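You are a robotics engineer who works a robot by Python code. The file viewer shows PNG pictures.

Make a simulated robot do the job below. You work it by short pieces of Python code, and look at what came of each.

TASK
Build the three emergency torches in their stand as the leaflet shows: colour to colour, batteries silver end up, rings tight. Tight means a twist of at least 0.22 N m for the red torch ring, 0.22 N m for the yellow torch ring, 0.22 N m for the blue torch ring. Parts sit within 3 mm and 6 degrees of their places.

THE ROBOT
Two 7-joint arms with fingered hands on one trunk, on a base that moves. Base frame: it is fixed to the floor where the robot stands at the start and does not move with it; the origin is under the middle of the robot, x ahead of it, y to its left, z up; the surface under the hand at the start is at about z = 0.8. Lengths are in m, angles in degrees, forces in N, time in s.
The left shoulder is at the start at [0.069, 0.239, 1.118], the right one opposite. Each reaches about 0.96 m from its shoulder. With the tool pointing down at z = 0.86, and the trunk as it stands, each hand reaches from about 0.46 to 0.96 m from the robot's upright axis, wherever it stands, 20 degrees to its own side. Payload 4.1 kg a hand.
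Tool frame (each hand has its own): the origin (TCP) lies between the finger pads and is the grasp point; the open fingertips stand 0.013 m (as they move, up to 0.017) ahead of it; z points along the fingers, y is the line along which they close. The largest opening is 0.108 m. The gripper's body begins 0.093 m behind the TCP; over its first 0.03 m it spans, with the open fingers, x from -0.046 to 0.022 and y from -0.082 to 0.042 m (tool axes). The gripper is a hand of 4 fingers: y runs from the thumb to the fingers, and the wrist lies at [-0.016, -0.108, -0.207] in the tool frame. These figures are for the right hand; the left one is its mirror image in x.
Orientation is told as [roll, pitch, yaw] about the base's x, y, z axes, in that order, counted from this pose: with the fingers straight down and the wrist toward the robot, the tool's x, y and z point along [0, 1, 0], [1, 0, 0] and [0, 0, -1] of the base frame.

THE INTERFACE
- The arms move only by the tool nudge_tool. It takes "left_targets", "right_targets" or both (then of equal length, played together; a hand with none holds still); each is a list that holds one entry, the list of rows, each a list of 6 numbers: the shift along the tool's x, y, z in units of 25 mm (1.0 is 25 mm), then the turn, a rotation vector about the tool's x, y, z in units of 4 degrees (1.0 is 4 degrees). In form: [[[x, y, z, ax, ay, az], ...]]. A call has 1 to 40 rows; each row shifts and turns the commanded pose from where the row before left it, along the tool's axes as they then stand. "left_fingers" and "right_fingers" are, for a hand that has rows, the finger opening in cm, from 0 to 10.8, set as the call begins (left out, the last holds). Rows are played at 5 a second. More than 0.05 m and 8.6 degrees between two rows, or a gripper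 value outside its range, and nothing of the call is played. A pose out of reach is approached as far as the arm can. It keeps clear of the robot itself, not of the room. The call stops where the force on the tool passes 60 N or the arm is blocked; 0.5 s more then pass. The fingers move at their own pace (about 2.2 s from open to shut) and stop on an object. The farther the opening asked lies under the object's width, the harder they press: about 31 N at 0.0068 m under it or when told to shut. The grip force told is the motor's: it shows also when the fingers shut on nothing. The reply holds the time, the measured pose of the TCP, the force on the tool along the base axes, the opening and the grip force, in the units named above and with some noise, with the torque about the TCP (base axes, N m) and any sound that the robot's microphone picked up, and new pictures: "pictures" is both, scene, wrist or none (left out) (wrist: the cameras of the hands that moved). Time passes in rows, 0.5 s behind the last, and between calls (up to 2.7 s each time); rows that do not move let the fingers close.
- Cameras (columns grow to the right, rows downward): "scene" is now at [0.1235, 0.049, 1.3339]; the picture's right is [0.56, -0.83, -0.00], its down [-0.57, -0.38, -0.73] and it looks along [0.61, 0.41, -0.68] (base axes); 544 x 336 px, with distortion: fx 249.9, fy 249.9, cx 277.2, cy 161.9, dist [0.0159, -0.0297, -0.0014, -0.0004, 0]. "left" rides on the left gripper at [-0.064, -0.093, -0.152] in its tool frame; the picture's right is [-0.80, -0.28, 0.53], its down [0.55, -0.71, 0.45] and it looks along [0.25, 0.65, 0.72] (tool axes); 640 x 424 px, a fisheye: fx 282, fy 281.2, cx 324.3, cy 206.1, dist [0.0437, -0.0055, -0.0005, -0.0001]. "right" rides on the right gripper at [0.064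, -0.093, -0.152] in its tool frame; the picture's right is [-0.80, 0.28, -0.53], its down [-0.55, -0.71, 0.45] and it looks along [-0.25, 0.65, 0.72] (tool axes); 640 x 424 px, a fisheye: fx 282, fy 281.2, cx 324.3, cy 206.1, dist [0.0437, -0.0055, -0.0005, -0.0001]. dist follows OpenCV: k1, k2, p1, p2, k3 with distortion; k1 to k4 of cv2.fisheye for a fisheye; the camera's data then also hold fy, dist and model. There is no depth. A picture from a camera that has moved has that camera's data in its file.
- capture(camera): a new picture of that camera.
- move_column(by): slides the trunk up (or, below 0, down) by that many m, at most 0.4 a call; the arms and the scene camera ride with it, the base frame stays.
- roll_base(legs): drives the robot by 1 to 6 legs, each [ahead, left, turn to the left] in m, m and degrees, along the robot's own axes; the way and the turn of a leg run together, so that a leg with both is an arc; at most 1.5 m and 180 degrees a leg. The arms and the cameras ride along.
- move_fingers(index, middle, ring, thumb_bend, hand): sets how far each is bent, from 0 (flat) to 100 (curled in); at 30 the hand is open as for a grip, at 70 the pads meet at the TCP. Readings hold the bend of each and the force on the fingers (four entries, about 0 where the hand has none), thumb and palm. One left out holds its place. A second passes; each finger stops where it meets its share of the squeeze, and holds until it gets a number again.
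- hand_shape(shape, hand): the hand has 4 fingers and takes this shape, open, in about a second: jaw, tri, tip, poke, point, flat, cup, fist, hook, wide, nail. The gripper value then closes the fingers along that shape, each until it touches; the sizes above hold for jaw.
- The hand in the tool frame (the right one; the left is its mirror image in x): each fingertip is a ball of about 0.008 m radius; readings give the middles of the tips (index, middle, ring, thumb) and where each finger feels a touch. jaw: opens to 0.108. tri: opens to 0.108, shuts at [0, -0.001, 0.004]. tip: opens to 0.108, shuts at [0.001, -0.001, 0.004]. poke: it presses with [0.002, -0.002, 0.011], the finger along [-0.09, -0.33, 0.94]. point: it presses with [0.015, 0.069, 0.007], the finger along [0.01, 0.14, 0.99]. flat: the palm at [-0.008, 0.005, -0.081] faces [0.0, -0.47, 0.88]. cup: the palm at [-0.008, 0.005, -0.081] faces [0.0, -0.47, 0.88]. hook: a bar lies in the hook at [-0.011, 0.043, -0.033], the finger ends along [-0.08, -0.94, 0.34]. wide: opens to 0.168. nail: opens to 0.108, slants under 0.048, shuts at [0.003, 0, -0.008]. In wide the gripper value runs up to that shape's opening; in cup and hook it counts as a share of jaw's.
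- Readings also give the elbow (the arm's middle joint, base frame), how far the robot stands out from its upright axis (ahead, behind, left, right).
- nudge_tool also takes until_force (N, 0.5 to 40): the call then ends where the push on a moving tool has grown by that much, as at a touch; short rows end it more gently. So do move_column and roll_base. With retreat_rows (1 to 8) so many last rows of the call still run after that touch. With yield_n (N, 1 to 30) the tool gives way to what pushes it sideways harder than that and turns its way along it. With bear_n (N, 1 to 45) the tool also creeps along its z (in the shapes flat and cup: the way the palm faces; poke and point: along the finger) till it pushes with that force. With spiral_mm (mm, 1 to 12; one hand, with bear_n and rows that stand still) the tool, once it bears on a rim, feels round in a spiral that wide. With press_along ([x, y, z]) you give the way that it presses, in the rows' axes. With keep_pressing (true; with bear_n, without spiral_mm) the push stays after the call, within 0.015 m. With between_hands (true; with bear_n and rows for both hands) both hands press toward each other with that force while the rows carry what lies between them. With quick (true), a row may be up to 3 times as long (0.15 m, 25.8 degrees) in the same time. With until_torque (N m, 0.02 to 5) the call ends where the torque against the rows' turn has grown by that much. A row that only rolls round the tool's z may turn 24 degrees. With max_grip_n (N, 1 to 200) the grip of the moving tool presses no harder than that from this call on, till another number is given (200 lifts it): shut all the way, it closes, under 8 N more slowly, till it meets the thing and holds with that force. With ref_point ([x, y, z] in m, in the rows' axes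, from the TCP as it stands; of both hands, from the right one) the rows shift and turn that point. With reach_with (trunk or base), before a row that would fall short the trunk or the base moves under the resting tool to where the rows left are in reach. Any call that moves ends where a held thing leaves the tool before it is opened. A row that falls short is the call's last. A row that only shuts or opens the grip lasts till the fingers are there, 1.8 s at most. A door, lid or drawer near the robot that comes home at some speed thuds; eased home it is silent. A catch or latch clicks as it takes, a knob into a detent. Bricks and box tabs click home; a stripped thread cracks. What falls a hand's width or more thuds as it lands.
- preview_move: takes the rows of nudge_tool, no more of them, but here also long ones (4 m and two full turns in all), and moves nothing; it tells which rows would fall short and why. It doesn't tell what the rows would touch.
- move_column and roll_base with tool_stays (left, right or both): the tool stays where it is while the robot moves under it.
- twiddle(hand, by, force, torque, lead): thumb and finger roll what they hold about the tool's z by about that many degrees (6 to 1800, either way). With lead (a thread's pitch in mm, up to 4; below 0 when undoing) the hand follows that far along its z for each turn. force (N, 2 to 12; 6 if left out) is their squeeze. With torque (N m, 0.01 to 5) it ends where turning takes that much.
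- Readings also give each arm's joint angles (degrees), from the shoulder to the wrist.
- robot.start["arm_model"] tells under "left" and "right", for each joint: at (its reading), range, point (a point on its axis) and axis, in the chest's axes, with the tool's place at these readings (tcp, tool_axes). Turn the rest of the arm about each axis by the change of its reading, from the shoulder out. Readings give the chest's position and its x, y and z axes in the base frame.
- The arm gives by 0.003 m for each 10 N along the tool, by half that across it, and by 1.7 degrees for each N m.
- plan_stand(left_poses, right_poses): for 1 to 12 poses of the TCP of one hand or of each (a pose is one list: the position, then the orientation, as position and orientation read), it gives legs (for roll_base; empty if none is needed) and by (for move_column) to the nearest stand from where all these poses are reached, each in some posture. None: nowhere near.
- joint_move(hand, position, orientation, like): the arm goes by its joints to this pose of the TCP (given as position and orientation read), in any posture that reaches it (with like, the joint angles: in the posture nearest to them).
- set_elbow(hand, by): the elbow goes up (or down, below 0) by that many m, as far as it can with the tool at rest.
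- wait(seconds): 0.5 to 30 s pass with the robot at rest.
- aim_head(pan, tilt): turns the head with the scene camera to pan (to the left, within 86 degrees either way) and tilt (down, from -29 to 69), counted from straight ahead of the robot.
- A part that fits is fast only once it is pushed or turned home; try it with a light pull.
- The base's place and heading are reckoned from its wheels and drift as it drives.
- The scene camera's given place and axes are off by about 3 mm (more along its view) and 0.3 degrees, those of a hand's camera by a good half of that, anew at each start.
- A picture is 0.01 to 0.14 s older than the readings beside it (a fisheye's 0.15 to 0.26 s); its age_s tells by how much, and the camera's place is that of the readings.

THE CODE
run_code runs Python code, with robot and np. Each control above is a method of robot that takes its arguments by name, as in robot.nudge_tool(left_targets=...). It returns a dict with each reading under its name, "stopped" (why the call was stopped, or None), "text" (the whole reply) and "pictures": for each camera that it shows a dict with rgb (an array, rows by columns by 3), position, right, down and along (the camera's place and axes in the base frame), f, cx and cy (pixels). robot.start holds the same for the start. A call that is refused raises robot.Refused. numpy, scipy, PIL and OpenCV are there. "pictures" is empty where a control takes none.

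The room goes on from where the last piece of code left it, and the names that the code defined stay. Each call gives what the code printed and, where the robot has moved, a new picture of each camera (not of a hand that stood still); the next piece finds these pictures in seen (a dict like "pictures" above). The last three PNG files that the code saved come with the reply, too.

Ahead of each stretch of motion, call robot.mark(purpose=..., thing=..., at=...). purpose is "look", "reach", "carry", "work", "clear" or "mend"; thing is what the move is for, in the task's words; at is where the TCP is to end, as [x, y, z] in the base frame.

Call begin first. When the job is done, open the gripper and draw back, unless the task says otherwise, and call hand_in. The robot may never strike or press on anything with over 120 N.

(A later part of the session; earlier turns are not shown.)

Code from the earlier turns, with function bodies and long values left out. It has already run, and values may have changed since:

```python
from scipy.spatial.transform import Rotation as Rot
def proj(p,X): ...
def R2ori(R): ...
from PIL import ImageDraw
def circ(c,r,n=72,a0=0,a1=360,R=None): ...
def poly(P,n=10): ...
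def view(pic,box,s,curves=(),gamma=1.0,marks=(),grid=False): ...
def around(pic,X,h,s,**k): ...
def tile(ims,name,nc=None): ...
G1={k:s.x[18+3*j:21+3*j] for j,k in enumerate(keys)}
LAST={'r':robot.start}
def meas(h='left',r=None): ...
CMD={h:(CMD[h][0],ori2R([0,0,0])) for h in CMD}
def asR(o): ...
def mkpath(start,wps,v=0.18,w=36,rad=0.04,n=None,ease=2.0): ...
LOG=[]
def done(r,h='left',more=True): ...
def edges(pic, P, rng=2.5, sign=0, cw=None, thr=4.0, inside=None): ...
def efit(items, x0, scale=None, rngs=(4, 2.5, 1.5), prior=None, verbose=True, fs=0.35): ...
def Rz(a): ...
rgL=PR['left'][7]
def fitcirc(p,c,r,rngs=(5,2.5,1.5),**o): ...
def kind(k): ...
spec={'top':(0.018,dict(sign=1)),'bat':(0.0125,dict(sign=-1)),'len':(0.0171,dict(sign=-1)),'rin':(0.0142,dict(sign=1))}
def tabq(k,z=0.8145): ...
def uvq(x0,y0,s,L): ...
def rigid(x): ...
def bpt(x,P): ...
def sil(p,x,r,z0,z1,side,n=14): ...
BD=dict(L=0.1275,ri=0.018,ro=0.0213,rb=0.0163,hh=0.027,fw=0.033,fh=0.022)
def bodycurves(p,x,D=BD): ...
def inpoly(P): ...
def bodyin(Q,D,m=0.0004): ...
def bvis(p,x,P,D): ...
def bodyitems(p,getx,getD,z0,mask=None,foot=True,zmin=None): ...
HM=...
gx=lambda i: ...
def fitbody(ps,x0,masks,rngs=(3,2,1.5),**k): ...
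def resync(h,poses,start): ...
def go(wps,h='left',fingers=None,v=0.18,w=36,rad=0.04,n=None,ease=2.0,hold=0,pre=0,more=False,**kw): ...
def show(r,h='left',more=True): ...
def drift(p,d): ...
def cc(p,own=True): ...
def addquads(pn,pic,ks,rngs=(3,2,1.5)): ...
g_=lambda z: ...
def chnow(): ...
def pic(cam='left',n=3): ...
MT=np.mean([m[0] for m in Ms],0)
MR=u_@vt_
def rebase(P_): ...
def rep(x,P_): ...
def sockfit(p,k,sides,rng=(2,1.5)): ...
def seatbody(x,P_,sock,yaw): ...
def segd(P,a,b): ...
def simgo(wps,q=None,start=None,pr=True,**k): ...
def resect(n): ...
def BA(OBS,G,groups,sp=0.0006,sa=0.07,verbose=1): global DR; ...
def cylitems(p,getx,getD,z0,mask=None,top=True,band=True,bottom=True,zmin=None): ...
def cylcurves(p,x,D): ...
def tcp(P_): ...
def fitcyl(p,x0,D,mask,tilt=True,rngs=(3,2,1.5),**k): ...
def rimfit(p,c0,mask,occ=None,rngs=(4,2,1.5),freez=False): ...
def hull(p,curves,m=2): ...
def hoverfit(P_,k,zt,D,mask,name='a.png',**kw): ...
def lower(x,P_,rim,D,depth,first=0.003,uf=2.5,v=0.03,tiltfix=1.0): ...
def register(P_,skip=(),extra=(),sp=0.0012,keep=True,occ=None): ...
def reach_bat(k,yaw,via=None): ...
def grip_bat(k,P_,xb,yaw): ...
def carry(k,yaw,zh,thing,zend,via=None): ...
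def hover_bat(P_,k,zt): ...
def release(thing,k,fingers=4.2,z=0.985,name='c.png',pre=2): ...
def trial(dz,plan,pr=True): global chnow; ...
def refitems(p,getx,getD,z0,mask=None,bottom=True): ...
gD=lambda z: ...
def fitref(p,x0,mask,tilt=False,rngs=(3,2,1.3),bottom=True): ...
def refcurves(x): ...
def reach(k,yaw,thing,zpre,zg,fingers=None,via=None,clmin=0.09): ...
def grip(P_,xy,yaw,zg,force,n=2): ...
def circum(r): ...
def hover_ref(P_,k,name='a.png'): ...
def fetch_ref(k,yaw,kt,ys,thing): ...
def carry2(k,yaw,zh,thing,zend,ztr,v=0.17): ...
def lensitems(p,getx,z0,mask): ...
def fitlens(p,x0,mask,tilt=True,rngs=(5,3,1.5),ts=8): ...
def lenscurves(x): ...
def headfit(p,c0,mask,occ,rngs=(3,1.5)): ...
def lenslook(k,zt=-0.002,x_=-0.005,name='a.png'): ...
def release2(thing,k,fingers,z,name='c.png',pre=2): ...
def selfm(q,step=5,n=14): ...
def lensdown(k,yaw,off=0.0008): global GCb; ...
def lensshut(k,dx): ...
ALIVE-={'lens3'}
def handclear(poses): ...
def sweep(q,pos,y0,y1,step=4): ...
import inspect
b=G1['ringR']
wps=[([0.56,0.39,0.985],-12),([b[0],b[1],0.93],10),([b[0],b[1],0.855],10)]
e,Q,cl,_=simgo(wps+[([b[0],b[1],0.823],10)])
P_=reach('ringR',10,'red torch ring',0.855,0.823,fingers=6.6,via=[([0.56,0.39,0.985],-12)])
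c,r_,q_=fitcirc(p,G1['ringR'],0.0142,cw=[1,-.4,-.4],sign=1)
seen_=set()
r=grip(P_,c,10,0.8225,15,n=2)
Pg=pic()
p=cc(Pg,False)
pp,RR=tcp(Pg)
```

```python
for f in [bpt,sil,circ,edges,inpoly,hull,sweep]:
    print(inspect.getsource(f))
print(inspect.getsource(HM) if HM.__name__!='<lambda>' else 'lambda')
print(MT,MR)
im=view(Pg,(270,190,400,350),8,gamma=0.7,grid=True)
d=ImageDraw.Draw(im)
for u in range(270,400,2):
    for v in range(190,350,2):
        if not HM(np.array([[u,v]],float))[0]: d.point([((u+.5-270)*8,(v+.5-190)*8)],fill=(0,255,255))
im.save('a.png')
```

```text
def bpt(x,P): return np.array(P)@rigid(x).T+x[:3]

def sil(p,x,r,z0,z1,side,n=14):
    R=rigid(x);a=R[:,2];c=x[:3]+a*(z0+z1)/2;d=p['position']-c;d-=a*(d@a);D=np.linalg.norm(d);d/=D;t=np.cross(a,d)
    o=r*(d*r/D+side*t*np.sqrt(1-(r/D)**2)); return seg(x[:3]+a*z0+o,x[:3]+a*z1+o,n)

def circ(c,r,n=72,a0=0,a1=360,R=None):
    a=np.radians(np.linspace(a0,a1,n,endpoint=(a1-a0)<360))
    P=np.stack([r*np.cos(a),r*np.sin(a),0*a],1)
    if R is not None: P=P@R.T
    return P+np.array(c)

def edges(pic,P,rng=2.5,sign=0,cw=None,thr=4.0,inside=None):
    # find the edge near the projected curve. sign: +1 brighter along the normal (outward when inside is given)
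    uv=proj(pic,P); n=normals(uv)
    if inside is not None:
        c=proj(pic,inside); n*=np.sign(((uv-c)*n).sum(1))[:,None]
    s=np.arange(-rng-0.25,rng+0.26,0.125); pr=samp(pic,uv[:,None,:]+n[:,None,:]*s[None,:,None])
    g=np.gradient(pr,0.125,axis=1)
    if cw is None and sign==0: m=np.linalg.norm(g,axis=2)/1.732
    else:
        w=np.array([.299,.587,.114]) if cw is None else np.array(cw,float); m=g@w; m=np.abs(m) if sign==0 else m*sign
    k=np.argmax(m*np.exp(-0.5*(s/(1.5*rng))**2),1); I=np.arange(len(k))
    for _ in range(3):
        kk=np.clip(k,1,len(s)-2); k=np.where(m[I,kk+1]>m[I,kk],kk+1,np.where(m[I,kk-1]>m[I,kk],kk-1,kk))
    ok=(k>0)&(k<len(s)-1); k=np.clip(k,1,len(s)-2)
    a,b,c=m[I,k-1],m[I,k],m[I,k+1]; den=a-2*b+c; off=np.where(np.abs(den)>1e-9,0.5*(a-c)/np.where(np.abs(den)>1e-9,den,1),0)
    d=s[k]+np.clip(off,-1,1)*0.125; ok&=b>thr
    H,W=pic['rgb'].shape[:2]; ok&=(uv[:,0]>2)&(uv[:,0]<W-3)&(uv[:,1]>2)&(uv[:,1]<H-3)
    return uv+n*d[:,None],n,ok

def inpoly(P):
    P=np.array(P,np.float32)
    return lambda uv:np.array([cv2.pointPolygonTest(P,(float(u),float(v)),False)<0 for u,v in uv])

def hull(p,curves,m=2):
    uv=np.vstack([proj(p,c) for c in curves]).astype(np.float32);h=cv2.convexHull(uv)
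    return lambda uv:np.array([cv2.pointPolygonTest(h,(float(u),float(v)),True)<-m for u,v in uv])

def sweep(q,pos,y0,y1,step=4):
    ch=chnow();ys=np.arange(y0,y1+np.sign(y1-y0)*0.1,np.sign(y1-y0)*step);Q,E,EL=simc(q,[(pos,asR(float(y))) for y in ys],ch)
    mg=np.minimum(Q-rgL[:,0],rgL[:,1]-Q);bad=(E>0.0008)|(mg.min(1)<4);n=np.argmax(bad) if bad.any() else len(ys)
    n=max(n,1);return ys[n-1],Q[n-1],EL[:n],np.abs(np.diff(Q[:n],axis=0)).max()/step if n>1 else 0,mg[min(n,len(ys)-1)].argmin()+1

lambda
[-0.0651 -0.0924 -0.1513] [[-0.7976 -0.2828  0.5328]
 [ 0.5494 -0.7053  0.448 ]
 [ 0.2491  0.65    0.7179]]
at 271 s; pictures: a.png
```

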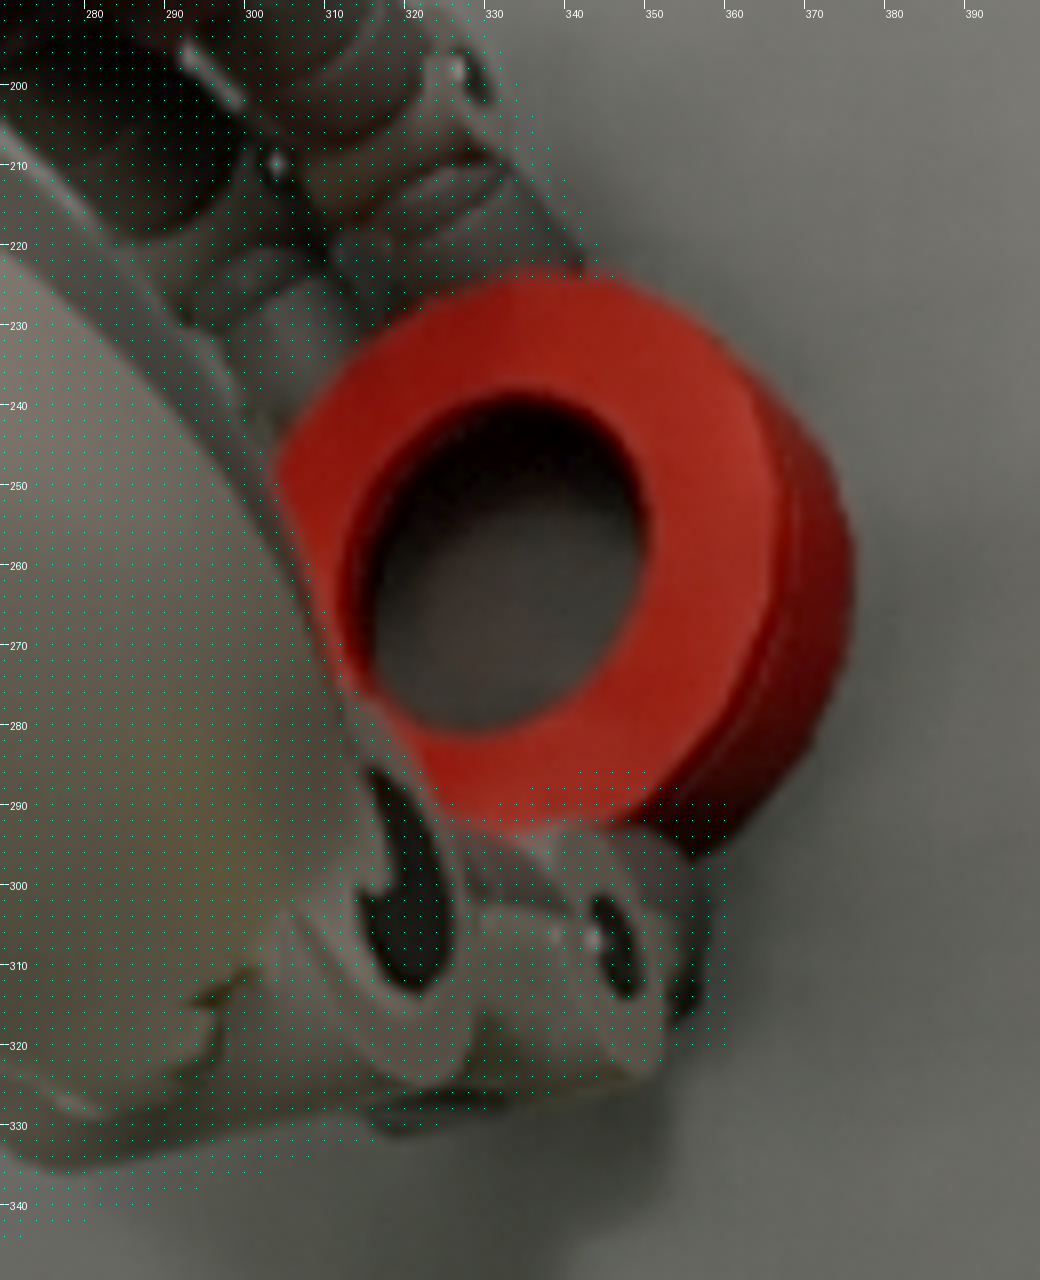

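```python
HR=inpoly([(200,100),(285,215),(306,245),(315,273),(326,288),(335,290),(349,289),(361,294),(364,335),(200,424)])
RG=dict(r=.0255,ri=.0145,h=.0147)
CW={'Y':[.5,.5,-.6],'R':[1,-.4,-.4],'B':[-.5,.2,.8]}
def ringitems(p,x,k,mask,D=None):
    its=[];D=D or (lambda z:RG)
    c=p['position']-x[:3];a=np.degrees(np.arctan2(c[1],c[0]))
    def add(fn,**o):
        uv=proj(p,fn(x));v=mask(uv)
        if v.sum()>=3: its.append((p,fn,dict(mask=lambda uv,v=v:v,thr=2,inside=lambda z:z[:3],**o)))
    add(lambda z:bpt(z[:5],circ([0,0,0],D(z)['ri'],60)),cw=CW[k],sign=1)
    add(lambda z:bpt(z[:5],circ([0,0,0],D(z)['r'],50,a+100,a+260)),cw=CW[k],sign=-1)
    add(lambda z:bpt(z[:5],circ([0,0,0],D(z)['r'],40,a-60,a+60)),sign=-1,wt=0.6)
    add(lambda z:bpt(z[:5],circ([0,0,-D(z)['h']],D(z)['r'],40,a-65,a+65)),cw=CW[k],sign=-1)
    return its
def ringfit(p,x0,k,mask,free=(0,1),rngs=(4,2,1.5),prior=None):
    x=np.array(x0,float);free=list(free)
    for rep_ in range(2):
        def full(y):
            z=x.copy();z[free]=y;return z
        its=[(pp_,(lambda y,fn=fn:fn(full(y))),dict(o,inside=lambda y:full(y)[:3])) for pp_,fn,o in ringitems(p,x,k,mask)]
        y=efit(its,x[free],rngs=rngs if rep_==0 else (1.5,),verbose=rep_==1,prior=None if prior is None else (lambda y:prior(full(y))));x=full(y)
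    return x
def ringcurves(x): return [bpt(x,circ([0,0,0],RG['ri'],40)),bpt(x,circ([0,0,0],RG['r'],60)),bpt(x,circ([0,0,-RG['h']],RG['r'],60))]
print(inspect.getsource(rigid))
p0=cc(P_);x=np.r_[c,0,0,RG['r'],RG['ri'],RG['h']]
its=ringitems(p0,x,'R',lambda uv:uv[:,1]<303,D=lambda z:dict(r=z[5],ri=z[6],h=z[7]))
fix=lambda y:np.r_[y[:2],c[2],0,0,y[2:]]
y=efit([(a_,(lambda y,fn=fn:fn(fix(y))),dict(o,inside=lambda y:fix(y)[:3])) for a_,fn,o in its],np.r_[c[:2],x[5:]],rngs=(2,1.5));print(y)
RG=dict(r=y[2],ri=y[3],h=y[4])
p=cc(Pg,False)
def intool(x,P_):
    pp,RR=tcp(P_);R=rigid(x)
    return RR.T@(x[:3]-pp)*1e3,RR.T@(bpt(x,[0,0,-RG['h']])-pp)*1e3,np.degrees(RR.T@R[:,2])[:2]
for free in [(0,1),(0,1,2),(0,1,2,3,4)]:
    xg=ringfit(p,np.r_[c+[0,-0.002,0],0,0],'R',HR,free,rngs=(5,2.5,1.5));print(xg,intool(xg,Pg))
tile([around(p,c,60,8,gamma=0.7,curves=ringcurves(xg))],'a.png')
```

```text
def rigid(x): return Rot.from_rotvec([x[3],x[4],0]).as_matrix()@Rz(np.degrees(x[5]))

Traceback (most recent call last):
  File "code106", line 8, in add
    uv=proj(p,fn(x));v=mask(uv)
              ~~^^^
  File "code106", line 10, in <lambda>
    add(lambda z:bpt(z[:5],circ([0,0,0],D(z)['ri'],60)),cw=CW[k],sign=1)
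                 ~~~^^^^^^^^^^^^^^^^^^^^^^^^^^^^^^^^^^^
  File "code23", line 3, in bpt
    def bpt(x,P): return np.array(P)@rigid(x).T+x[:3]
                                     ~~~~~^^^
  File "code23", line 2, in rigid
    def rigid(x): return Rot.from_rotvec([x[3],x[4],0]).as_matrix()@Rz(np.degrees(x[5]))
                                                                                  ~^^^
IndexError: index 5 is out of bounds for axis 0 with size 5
at 271 s; pictures: none, as the robot has not moved
```

```python
def rigid(x): return Rot.from_rotvec([x[3],x[4],0]).as_matrix()@(Rz(np.degrees(x[5])) if len(x)>5 else np.eye(3))
p0=cc(P_);x=np.r_[c,0,0,RG['r'],RG['ri'],RG['h']]
its=ringitems(p0,x,'R',lambda uv:uv[:,1]<303,D=lambda z:dict(r=z[5],ri=z[6],h=z[7]))
fix=lambda y:np.r_[y[:2],c[2],0,0,y[2:]]
y=efit([(a_,(lambda y,fn=fn:fn(fix(y))),dict(o,inside=lambda y:fix(y)[:3])) for a_,fn,o in its],np.r_[c[:2],x[5:]],rngs=(2,1.5));print(y)
RG=dict(r=y[2],ri=y[3],h=y[4])
p=cc(Pg,False)
def intool(x,P_):
    pp,RR=tcp(P_);R=rigid(x)
    return (RR.T@(x[:3]-pp)*1e3).round(1),(RR.T@(bpt(x,[0,0,-RG['h']])-pp)*1e3).round(1),np.degrees(RR.T@R[:,2])[:2].round(1)
for free in [(0,1),(0,1,2),(0,1,2,3,4)]:
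    xg=ringfit(p,np.r_[c+[0,-0.002,0],0,0],'R',HR,free,rngs=(5,2.5,1.5));print(xg,intool(xg,Pg))
tile([around(p,c,60,8,gamma=0.7,curves=ringcurves(xg))],'a.png')
```

```text
fit n=175 med=0.13 in=0.98
[0.7266 0.197  0.0257 0.0146 0.0133]
   fit n=131 med=0.29 in=0.83
[0.7279 0.1947 0.8254 0.     0.    ] (array([-2.1,  0.5, -2.2]), array([-2.1,  0.5, 11.1]), array([-0.1,  0.1]))
   fit n=129 med=0.17 in=0.97
[0.7267 0.1938 0.8277 0.     0.    ] (array([-2.7, -0.8, -4.5]), array([-2.7, -0.9,  8.8]), array([-0.1,  0.1]))
   fit n=129 med=0.13 in=0.96
[ 0.727   0.1941  0.8269 -0.0096 -0.0161] (array([-2.5, -0.4, -3.7]), array([-2.6, -0.3,  9.6]), array([ 0.6, -0.7]))
at 271 s; pictures: a.png
```

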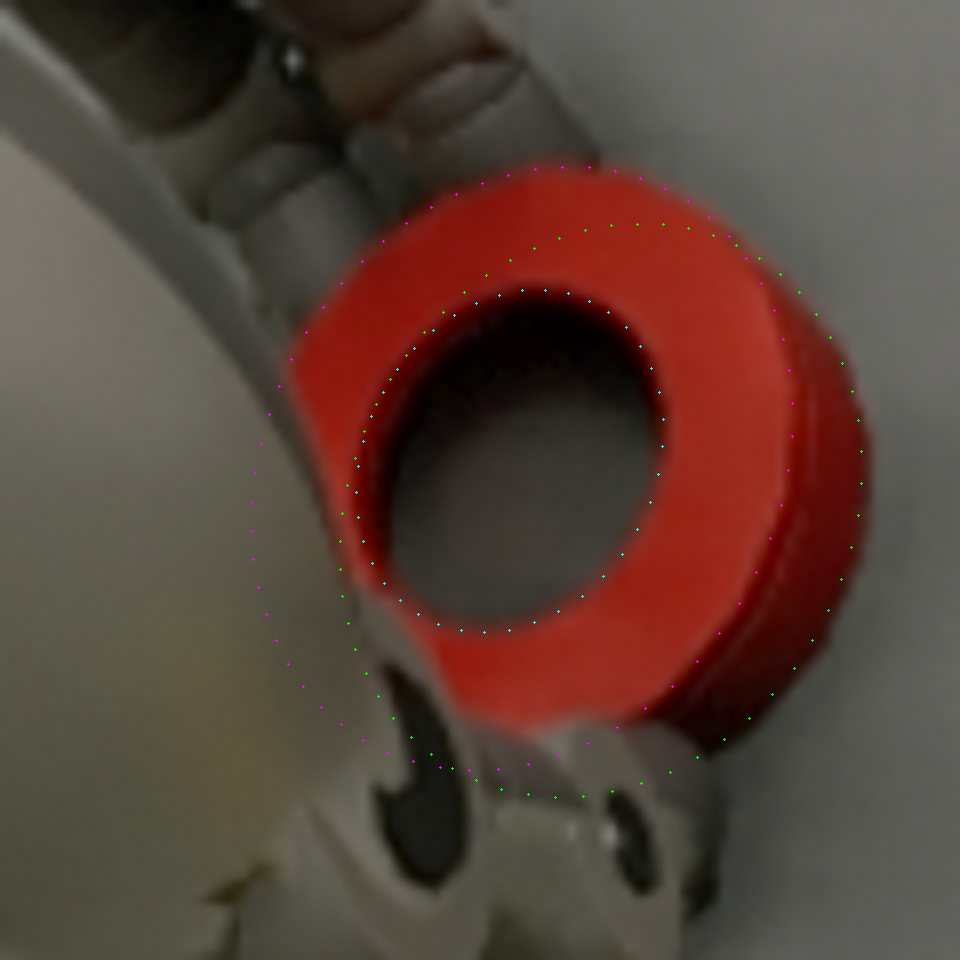

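```python
GCb=np.array([-0.0022,0.0,0])
c0=CMD['left'][0];s=G1['topR']
for yaw in (60,80,95,105):
    t_=s-asR(yaw)@GCb
    wps=[([c0[0],c0[1],0.93],10),([0.58,0.37,0.99],yaw*0.45),([t_[0],t_[1],0.99],yaw),([t_[0],t_[1],0.965],yaw)]
    e,Q,cl,ep=simgo(wps)
    ps=mkpath(CMD['left'],wps);print(yaw,len(ps),'leaf',round(handclear(ps),3))
    y_,q_,EL,rate,j=sweep(Q[-1],np.r_[s[:2],0.945],yaw,-140);print('   to',y_,q_.round(0),'rate %.1f'%rate,'joint',j,'elbow',EL[0].round(2),EL[-1].round(2))
    for yy in (-60,-90):
        y_,q_,EL,rate,j=sweep(Q[-1],np.r_[s[:2],0.945],yaw,yy);y2,q2,EL2,rate2,j2=sweep(q_,np.r_[s[:2],0.945],y_,yaw);print('     ',y_,q_.round(0),'back',y2,q2.round(0))
print(rgL.T)
```

```text
sim q [  0.  98. -23. 123.  43. -61.  92.] err 0.0000 margins [ 66.  48.  86.  17. 118.  35.  80.] q2max 99 elbow zmin 1.03 arm axis to torch 0.126
60 20 leaf 0.15
   to -100.0 [  37.   74.  -29.   74.  114. -109. -111.] rate 3.0 joint 6 elbow [-0.02  0.46  1.24] [0.12 0.47 1.17]
      -60.0 [ 23.  84. -23.  84. 122. -81. -81.] back 60.0 [  3.  96. -29. 123.  40. -60.  93.]
      -88.0 [  34.   77.  -27.   76.  117. -102. -102.] back 60.0 [  3.  96. -29. 123.  40. -61.  93.]
   sim q [  8.  88. -24. 123.  43. -85. 103.] err 0.0000 margins [ 74.  58.  86.  17. 118.  26.  69.] q2max 89 elbow zmin 1.03 arm axis to torch 0.126
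80 20 leaf 0.149
   to -100.0 [  36.   74.  -28.   74.  113. -110. -110.] rate 3.0 joint 6 elbow [0.   0.47 1.19] [0.12 0.47 1.17]
      -60.0 [ 22.  83. -21.  84. 121. -82. -80.] back 80.0 [ 10.  87. -29. 122.  41. -83. 105.]
      -88.0 [  33.   76.  -26.   76.  116. -103. -101.] back 80.0 [ 10.  87. -28. 122.  41. -83. 105.]
   sim q [  14.   80.  -24.  121.   43. -100.  111.] err 0.0000 margins [ 80.  58.  86.  18. 119.  12.  61.] q2max 81 elbow zmin 1.03 arm axis to torch 0.126
95 20 leaf 0.149
   to -97.0 [  35.   74.  -25.   75.  113. -109. -108.] rate 2.9 joint 6 elbow [0.03 0.47 1.15] [0.11 0.47 1.17]
      -57.0 [ 20.  83. -18.  85. 120. -81. -77.] back 95.0 [ 15.  81. -28. 120.  42. -98. 113.]
      -89.0 [  33.   75.  -24.   76.  115. -105. -102.] back 95.0 [ 15.  81. -28. 120.  42. -98. 113.]
   sim q [  17.   75.  -23.  119.   43. -110.  117.] err 0.0000 margins [ 83.  58.  86.  20. 119.   2.  55.] q2max 76 elbow zmin 1.03 arm axis to torch 0.126
105 21 leaf 0.149
   to -99.0 [  35.   73.  -24.   74.  111. -111. -109.] rate 2.8 joint 6 elbow [0.05 0.46 1.13] [0.12 0.47 1.16]
      -59.0 [ 20.  81. -17.  84. 119. -84. -78.] back 105.0 [  18.   76.  -27.  118.   43. -107.  119.]
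      -87.0 [  31.   75.  -22.   76.  114. -104. -100.] back 105.0 [  17.   76.  -27.  118.   43. -107.  119.]
[[ -66.  -23. -147.    2. -164. -115. -172.]
 [ 170.  147.  147.  144.  164.  115.  172.]]
at 271 s; pictures: none, as the robot has not moved
```

```python
yaw=80;t_=s-asR(yaw)@GCb
robot.mark(purpose='carry',thing='red torch ring',at=[t_[0],t_[1],0.949])
wps=[([c0[0],c0[1],0.93],10),([0.58,0.37,0.995],yaw*0.5),([t_[0],t_[1],0.995],yaw),([t_[0],t_[1],0.965],yaw)]
e,Q,cl,ep=simgo(wps);assert e<0.002 and cl>0.09
r=go(wps,v=0.18,hold=1,more=True)
Ph=pic()
def xfromtool(P_,ct=(-0.0025,-0.0004,-0.0037)):
    pp,RR=tcp(P_);a=-RR[:,2];return np.r_[pp+RR@np.array(ct),-a[1],a[0]]
x0=xfromtool(Ph);p=cc(Ph,False)
occ=hull(p,ringcurves(x0)[1:],2)
register(Ph,skip=['topR'],occ=occ)
p=cc(Ph);xr=ringfit(p,xfromtool(Ph),'R',HR,(0,1,2,3,4));print(xr,intool(xr,Ph))
top=G1['topR']
tile([around(p,top,75,6.5,gamma=0.7,curves=ringcurves(xr)+[circ(top,0.0215,60),circ(top-[0,0,BD['hh']],0.0215,60)]),around(p,top,75,6.5,gamma=0.7)],'a.png')
```

```text
sim q [  8.  87. -23. 123.  42. -85. 102.] err 0.0000 margins [ 74.  58.  86.  17. 118.  23.  70.] q2max 88 elbow zmin 1.03 arm axis to torch 0.126
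t=276.3 pos=[0.3726, 0.5522, 0.9635] ori=[-0.2, 0.2, 79.6] F=[0.5, 0.2, 0.6] T=[-0.06, 0.02, 0.04] w=0.0419 gf=14.7 q=[8, 86, -23, 123, 42, -85, 102]
   ff [7.7, 6.6, 0.0, 0.0, 13.6, 0.0] tips [[-0.0081, 0.0287, 0.0036], [0.01, 0.0285, 0.0045], [0.0282, -0.0041, -0.07], [0.0033, -0.03, 0.0033]] touch [[-0.0078, 0.0245, 0.004], [0.0082, 0.0229, 0.0048], None, [0.0008, -0.0247, 0.0032]]
   rows 21 err mm [ 0.24 -1.15 -1.5 ] deg [-0.23 -0.16 -0.4 ]
   reg [-1.   0.3  0.3] [ 0.01  0.02 -0.01] rms 0.43 ['tR']
   fit n=116 med=0.28 in=0.84
[0.3751 0.5487 0.9694 0.0283 0.0394] (array([-3.6, -1.9, -4.7]), array([-3. , -1.6,  8.6]), array([-2.7, -1.4]))
at 276 s; pictures: scene, left, a.png
```

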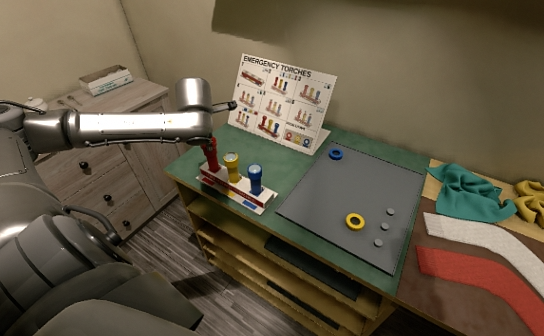

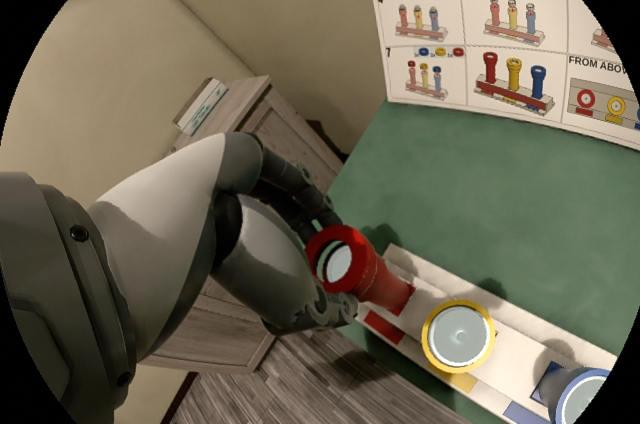

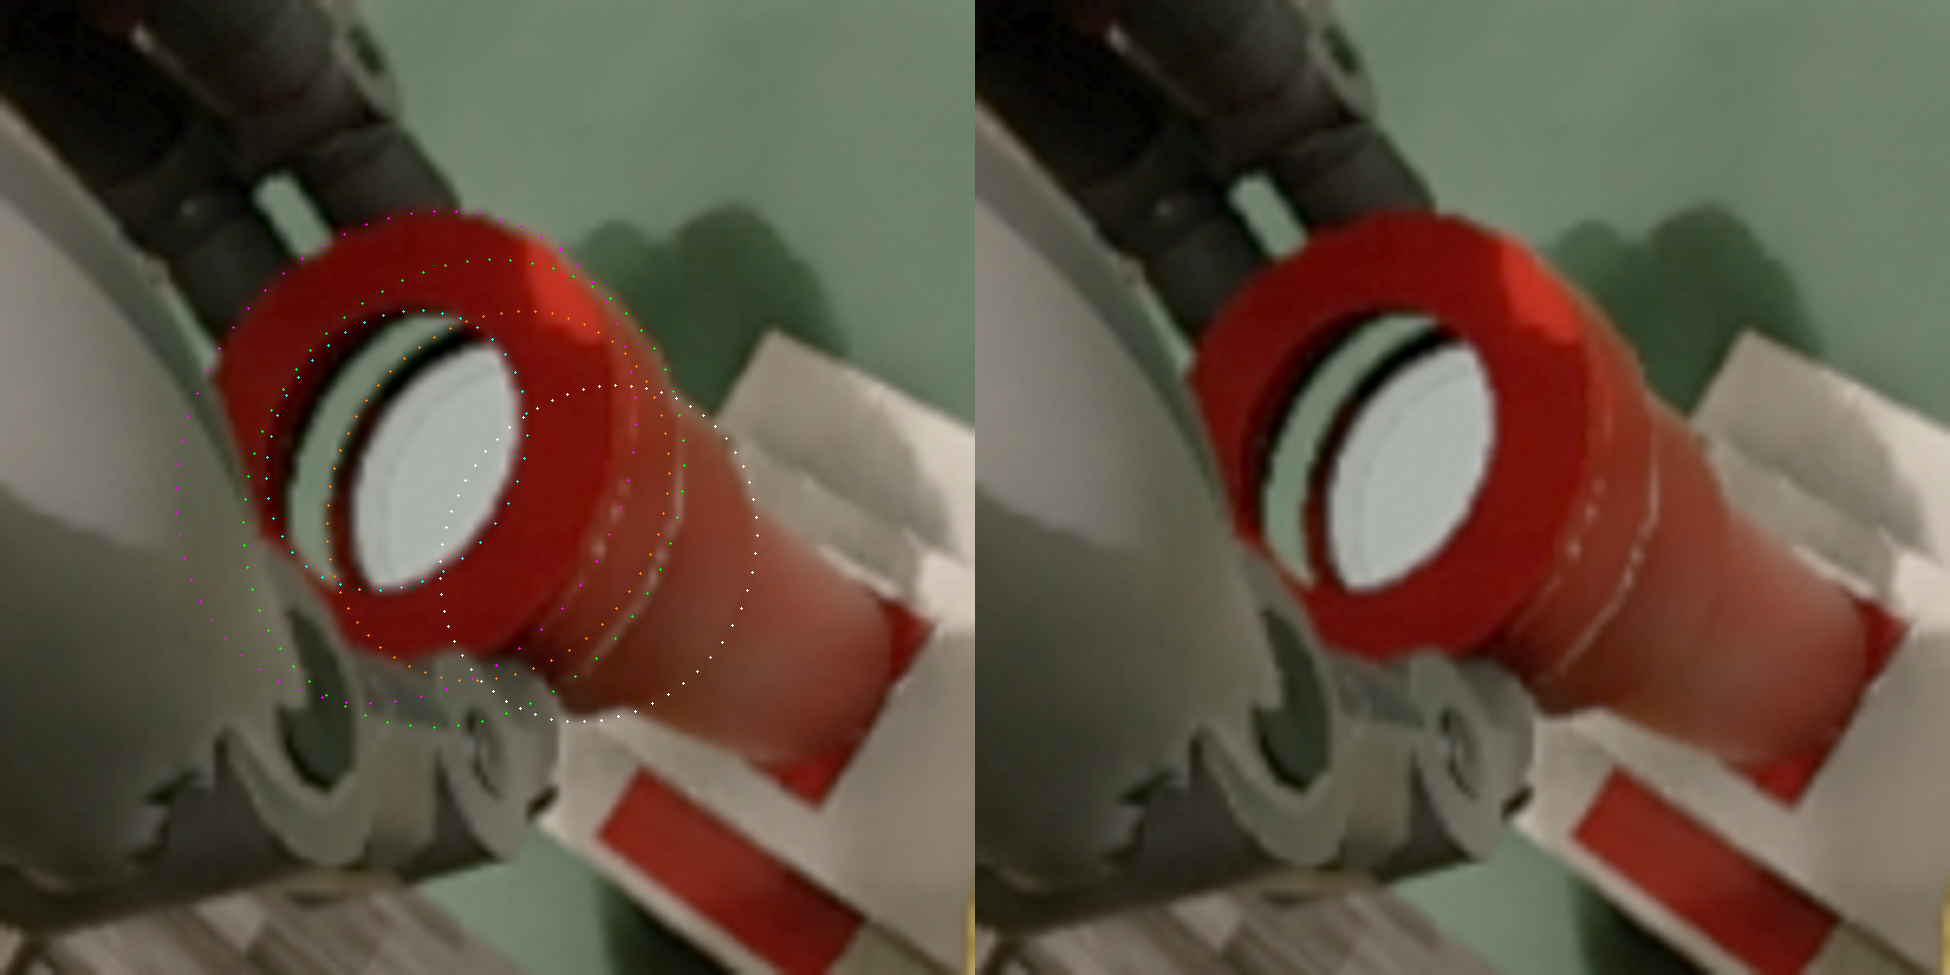

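```python
print(spec)
pg=cc(Pg,False);pp,RR=tcp(Pg);CT=RR.T@(xg[:3]-pp);AT=RR.T@rigid(xg)[:,2]
def xfromtool(P_,ct=None,at=None):
    pp,RR=tcp(P_);a=RR@(AT if at is None else at);return np.r_[pp+RR@np.array(CT if ct is None else ct),-a[1],a[0]]
x0=xfromtool(Ph);p=cc(Ph)
box=(290,210,400,320)
tile([view(pg,box,8.5,curves=ringcurves(xg),gamma=0.6),view(p,box,8.5,curves=ringcurves(x0),gamma=0.6),
      around(p,G1['topY'],55,8.5,curves=[circ(G1['topY'],0.0215,60),circ(G1['topY'],0.018,60)]),around(p,G1['tR0'],55,8.5,curves=[poly(np.array([G1['tR%d'%i] for i in range(4)]),12),poly(np.array([G1['sR%d'%i] for i in range(4)]),12)])],'a.png',2)
print(rimfit(p,G1['topY'],lambda uv:np.ones(len(uv),bool))-G1['topY'],rimfit(p,G1['topY'],lambda uv:np.ones(len(uv),bool),freez=True)-G1['topY'])
```

```text
{'top': (0.018, {'sign': 1}), 'bat': (0.0125, {'sign': -1}), 'len': (0.0171, {'sign': -1}), 'rin': (0.0142, {'sign': 1})}
   fit n=171 med=0.23 in=0.75
   fit n=171 med=0.22 in=0.85
[-0.0004 -0.0001  0.    ] [-0.0001 -0.0002  0.0015]
at 276 s; pictures: a.png
```

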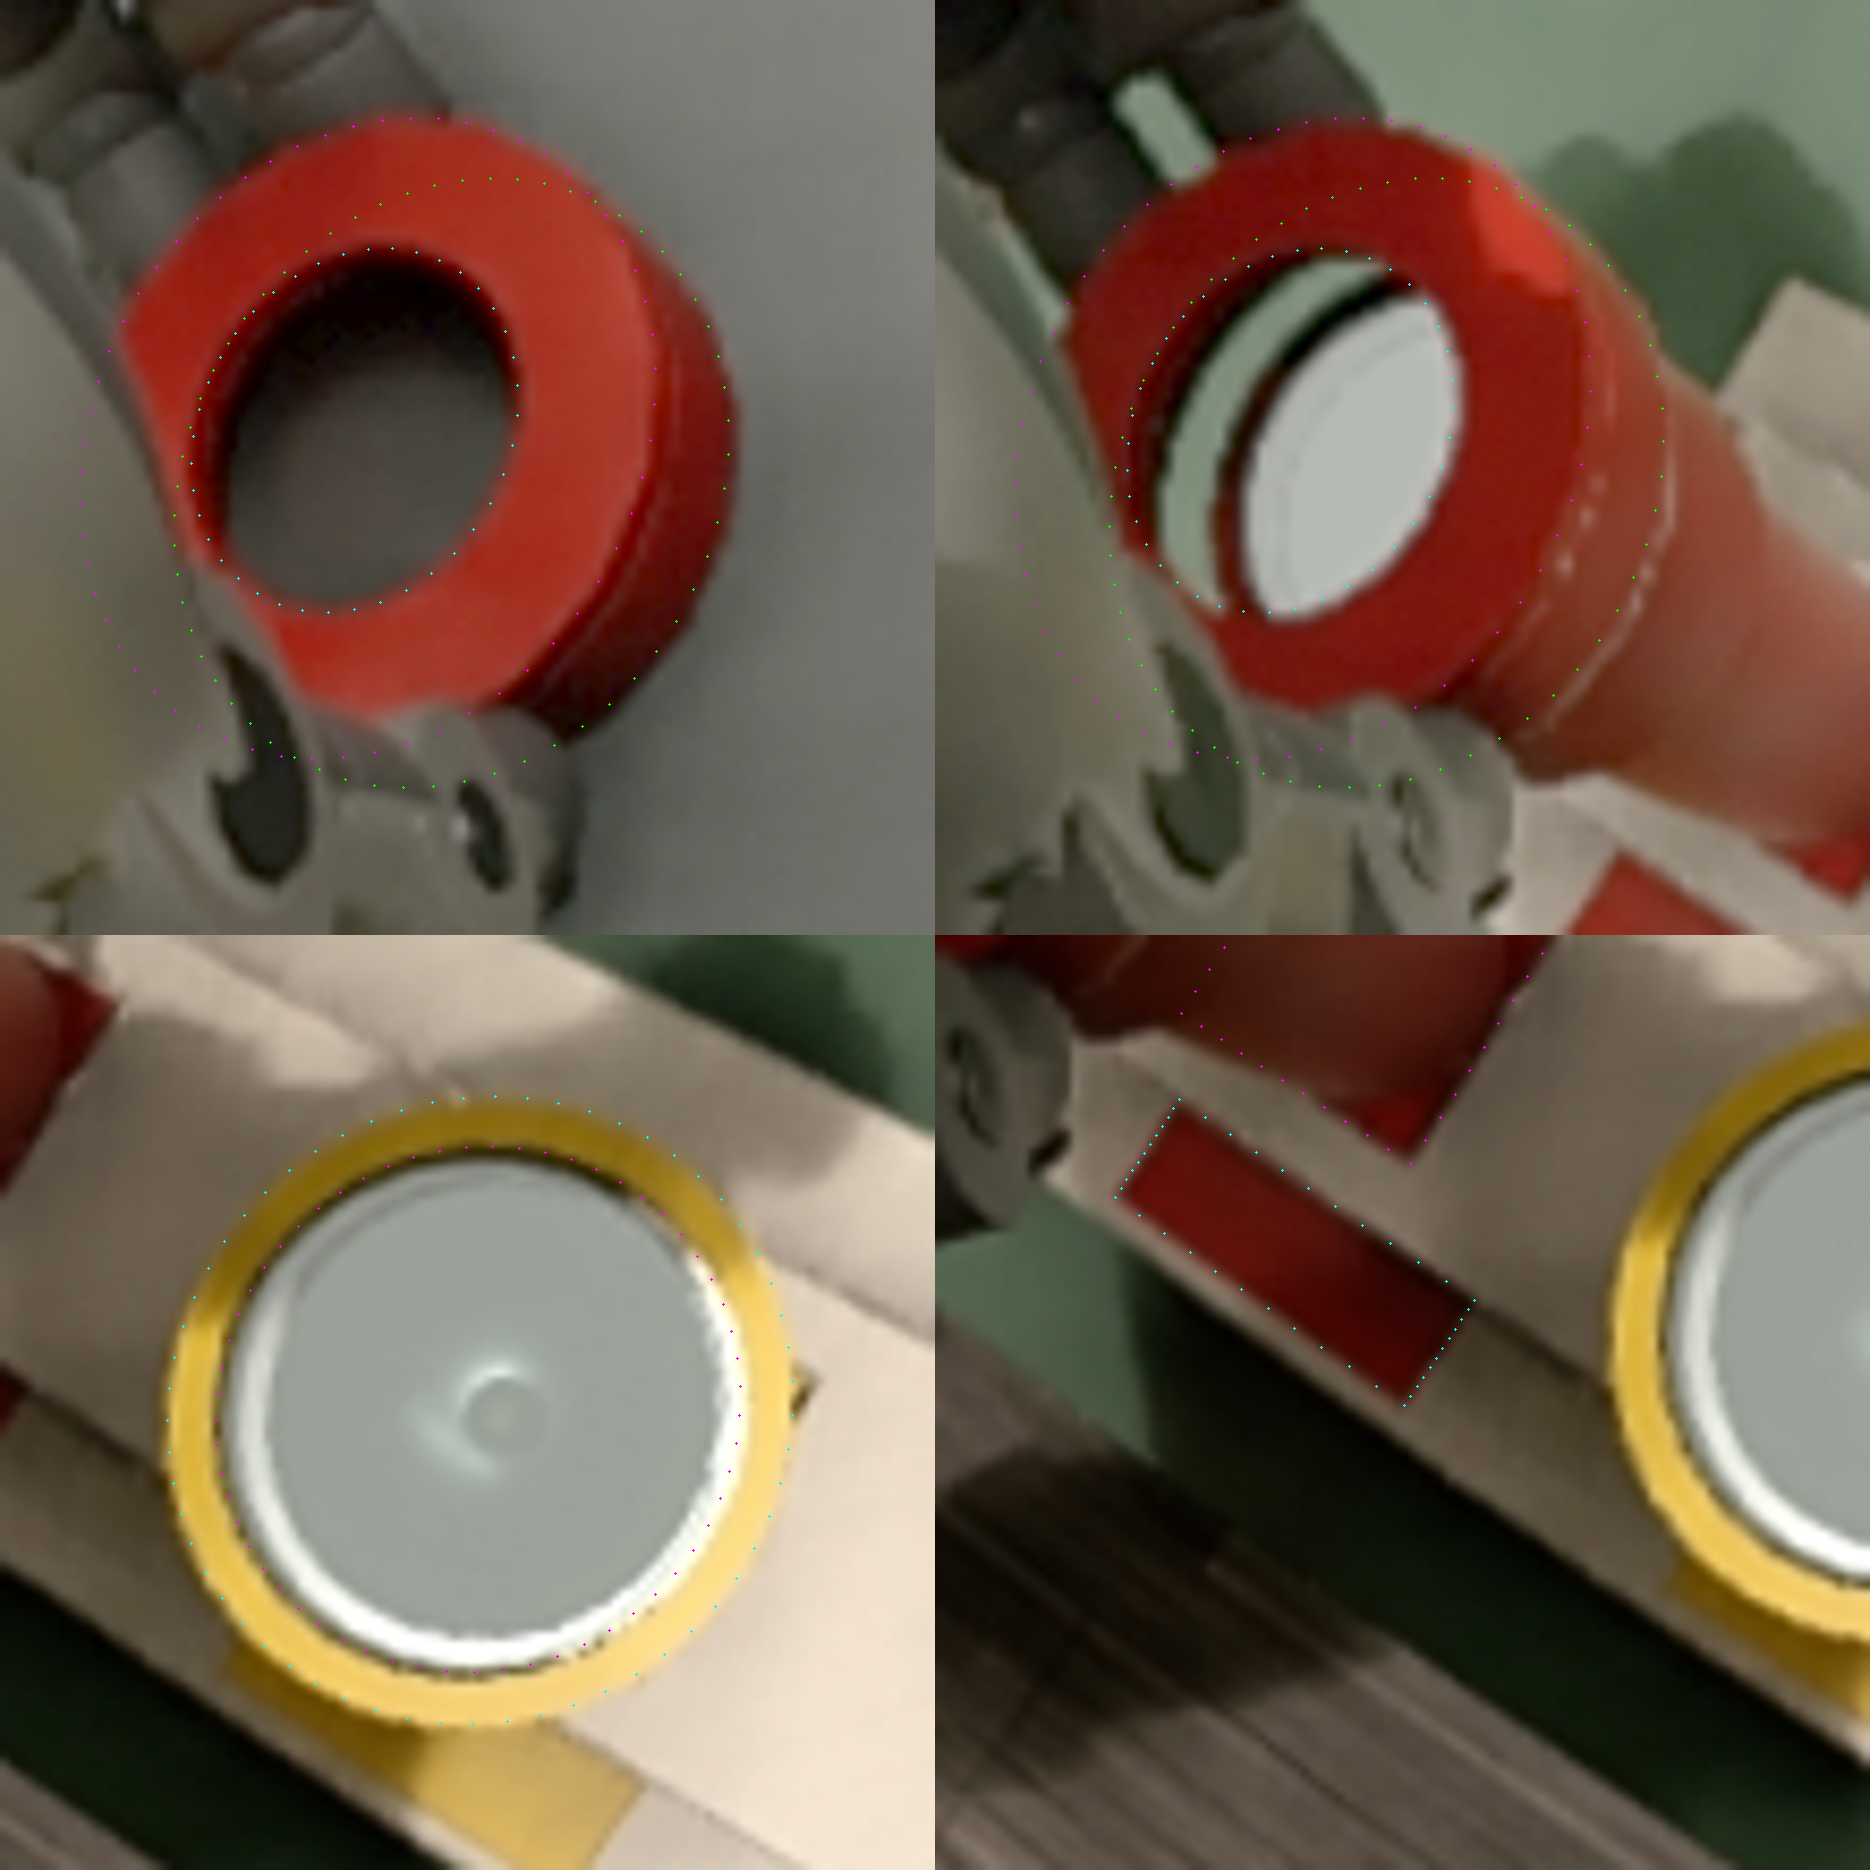

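```python
CT=np.array([-0.0024,-0.0004,-0.0035]);GCb=np.r_[CT[:2],0]
pp,RR=tcp(Ph);print('ring centre off head mm',((pp+RR@CT-top)*1e3).round(1),'tcp',pp, 'meas',meas()[0])
hb=RG['h']+CT[2]
rebase(Ph)
t_=top-asR(80)@GCb
r=go([([t_[0],t_[1],top[2]+hb+0.003],80),([t_[0],t_[1],top[2]+hb-0.010],80)],rad=0.002,v=0.025,w=8,ease=1,until_force=3,more=True)
print('depth mm',(top[2]+hb-meas()[0][2])*1e3)
P1=pic();register(P1,skip=['topR'],keep=False);p=cc(P1);x1=xfromtool(P1,CT,np.array([0,0,-1.]));print((x1[:3]-top)*1e3)
S_=pic('scene',4)
tile([around(p,top,65,7,gamma=0.7,curves=ringcurves(x1)+[circ(top,0.018,60),circ(top-[0,0,BD['hh']],0.0215,60)]),around(cc(S_),top,20,22,gamma=0.7)],'a.png')
```

```text
ring centre off head mm [-0.4 -2.6 24.7] tcp [0.3719 0.5512 0.9647] meas [0.3726 0.5522 0.9635]
t=277.9 pos=[0.3742, 0.5562, 0.9496] ori=[0.2, -0.3, 80.2] F=[0.2, -0.4, 1.8] T=[-0.01, 0.0, 0.01] w=0.042 gf=15.6 q=[9, 84, -25, 122, 39, -86, 102]
   STOP stopped in row 6 (left hand): the force on the tool changed by as much as was asked; the commanded pose now lies on the row's line, as far along as the tool got
   ff [7.7, 6.5, 0.0, 0.1, 14.2, 0.0] tips [[-0.0081, 0.0287, 0.0036], [0.0101, 0.0288, 0.0046], [0.0282, -0.0041, -0.07], [0.0033, -0.03, 0.0033]] touch [[-0.0075, 0.0236, 0.0052], [0.0085, 0.0232, 0.0045], None, [0.0004, -0.0248, 0.0026]]
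   rows 6 err mm [1.97 2.42 0.  ] deg [0.33 0.15 0.2 ]
depth mm 3.70128352771526
   reg [-0.1  0.3  0.1] [-0.01  0.   -0.  ] rms 0.15 ['tR']
[-0.2219  0.5441 10.2534]
at 278 s; pictures: scene, left, a.png
```

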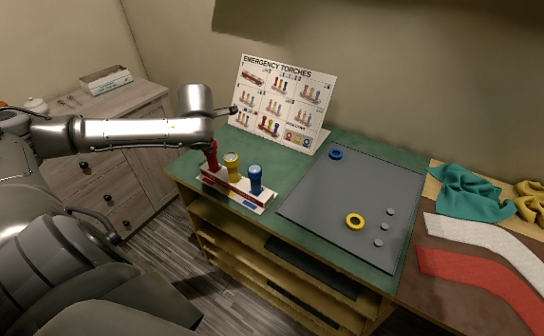

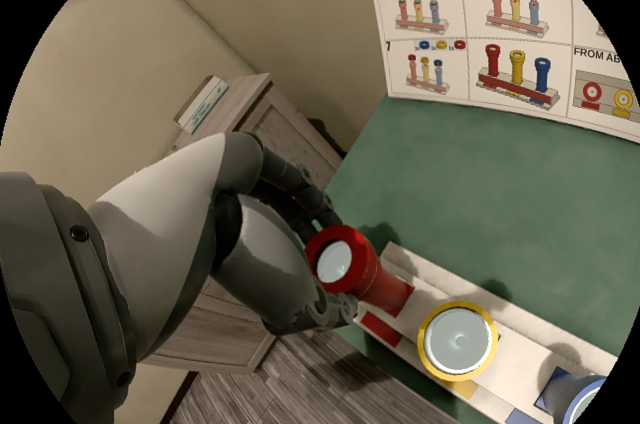

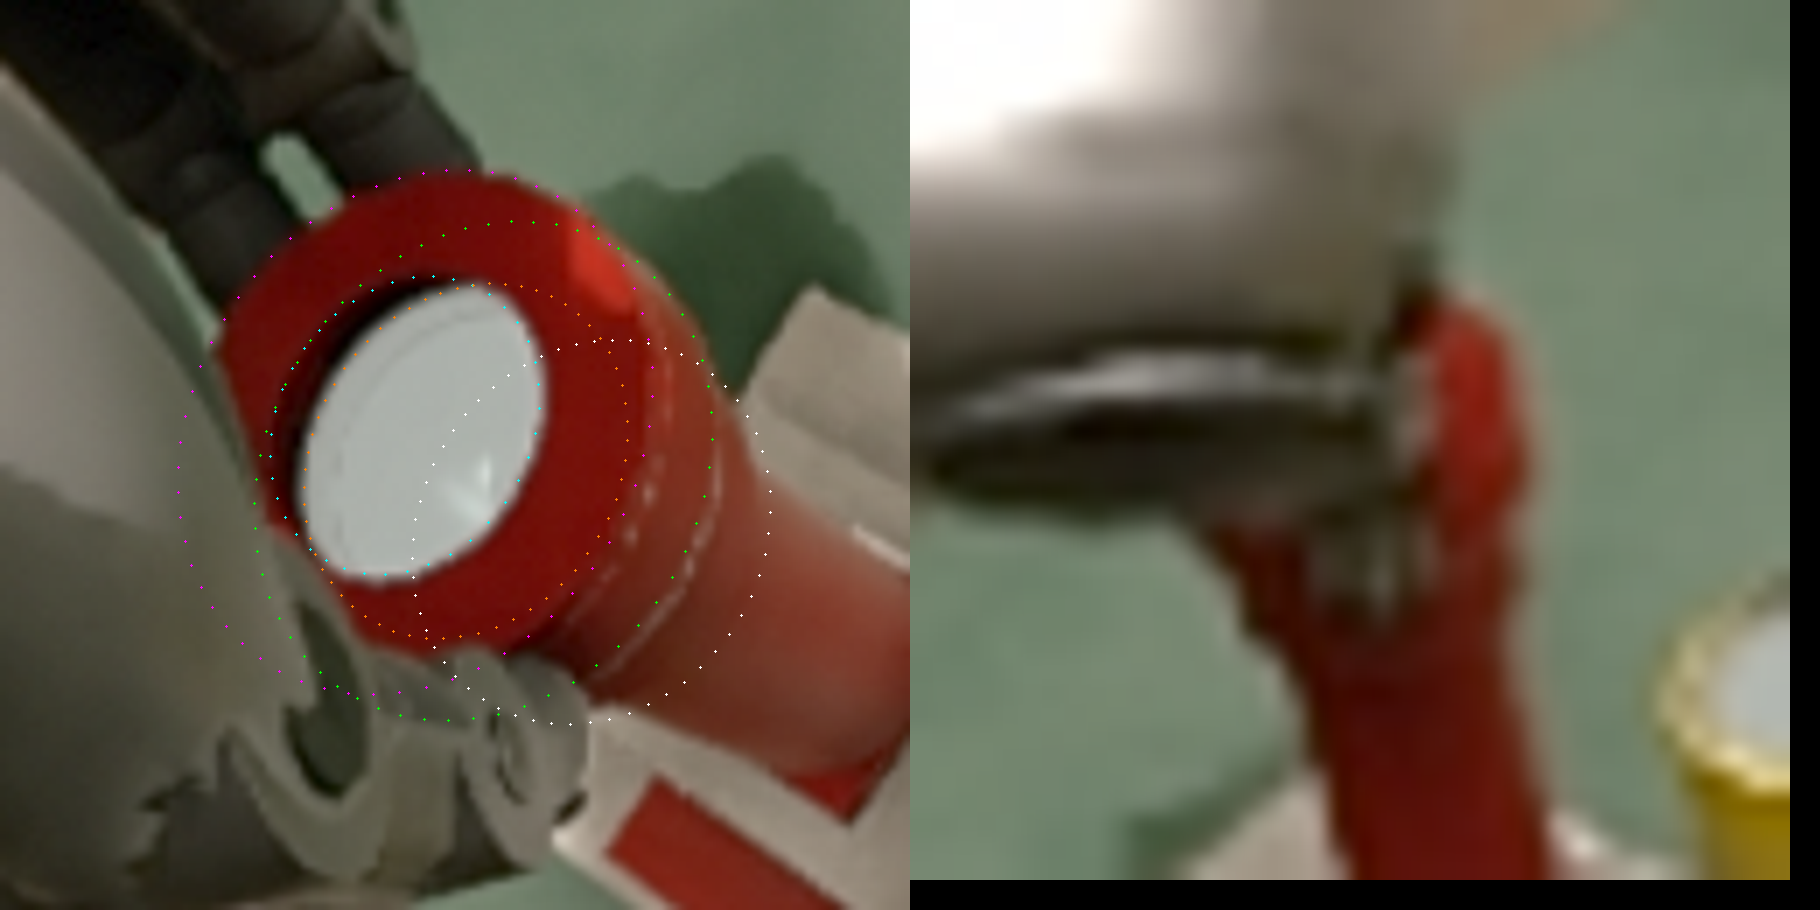

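```python
def turnrows(a,step,ease=1.5):
    N=max(1,int(np.ceil(abs(a)/step+ease)));k=np.arange(N)+0.5;w=np.minimum(1,np.minimum(k,N-k)/max(ease,1e-6));w=w/w.sum()*a
    return [[0,0,0,0,0,round(float(x)/4,5)] for x in w]
def screw(a,step=7,ct=None,ease=1.5,pre=0,hold=0,**kw):
    ct=CT if ct is None else ct
    p0,R0_=meas();rows=[[0]*6]*pre+turnrows(a,step,ease)+[[0]*6]*hold
    r=robot.nudge_tool(left_targets=[rows],ref_point=[float(ct[0]),float(ct[1]),0.0],**kw);done(r,'left',True)
    p1,R1=meas();ya=R2ori(R1)[2];d=R2ori(R0_)[2]-ya
    CMD['left']=(p1,asR(float(ya)))
    print('   rows',len(rows),'turned %.1f'%d,'dz mm %.1f'%((p1[2]-p0[2])*1e3));return r
def look(k,name='a.png',ct=None):
    top=G1['top'+k];P1=pic();register(P1,skip=['top'+k],keep=False,sp=0.0015);p=cc(P1);x1=xfromtool(P1,CT if ct is None else ct,np.array([0,0,-1.]));print('   ring (by hand) off rim mm',((x1[:3]-top)*1e3).round(1))
    S_=pic('scene',4);S2=cc(S_)
    tabs=[poly(np.array([G1['t%s%d'%(kk,i)] for i in range(4)]),6) for kk in 'RYB']
    tile([around(p,top,65,7,gamma=0.7,curves=ringcurves(x1)+[circ(top,0.018,60),circ(top-[0,0,BD['hh']],0.0215,60)]),around(S2,G1['sY']+[0,0,0.03],52,9,gamma=0.7,curves=tabs)],name);return P1
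robot.mark(purpose='work',thing='red torch ring',at=[top[0],top[1],0.944])
r=screw(165,7,bear_n=4,until_torque=0.2)
print(r['text'][:400])
P1=look('R')
```

```text
t=283.7 pos=[0.3779, 0.5539, 0.9485] ori=[0.6, 0.0, -84.6] F=[-0.8, 0.0, 2.5] T=[-0.04, 0.01, 0.04] w=0.0422 gf=15.0 q=[32, 75, -23, 76, 115, -102, -98]
   ff [7.9, 6.7, 0.0, 0.0, 13.8, 0.1] tips [[-0.0101, 0.0293, 0.004], [0.0089, 0.0274, 0.0039], [0.0282, -0.0041, -0.07], [0.0033, -0.03, 0.0033]] touch [[-0.0093, 0.0235, 0.0036], [0.0082, 0.0225, 0.0038], None, [0.0008, -0.0244, 0.0025]]
   rows 26 turned 164.8 dz mm -1.1
time: 283.7
left_position: [0.3779, 0.5539, 0.9485]
left_orientation: [0.6, 0.0, -84.6]
left_force: [-0.8, 0.0, 2.5]
left_wrist_torque: [-0.04, 0.01, 0.04]
left_grip_width: 0.0422
left_gripper_force: 15.0
left_shape: tri
left_bend: [54.0, 55.0, 100.0, 55.0]
left_finger forces: [7.9, 6.7, 0.0, 0.0, 13.8, 0.1]
left_fingertips: [[-0.0101, 0.0293, 0.004], [0.0089, 0.0274, 0.0039], [0.0282, -0.0041, -0
   reg [ 0.2 -0.6  0.4] [0.   0.02 0.02] rms 0.34 ['tR', 'tY']
   ring (by hand) off rim mm [1.9 0.5 8.9]
at 284 s; pictures: scene, left, a.png
```

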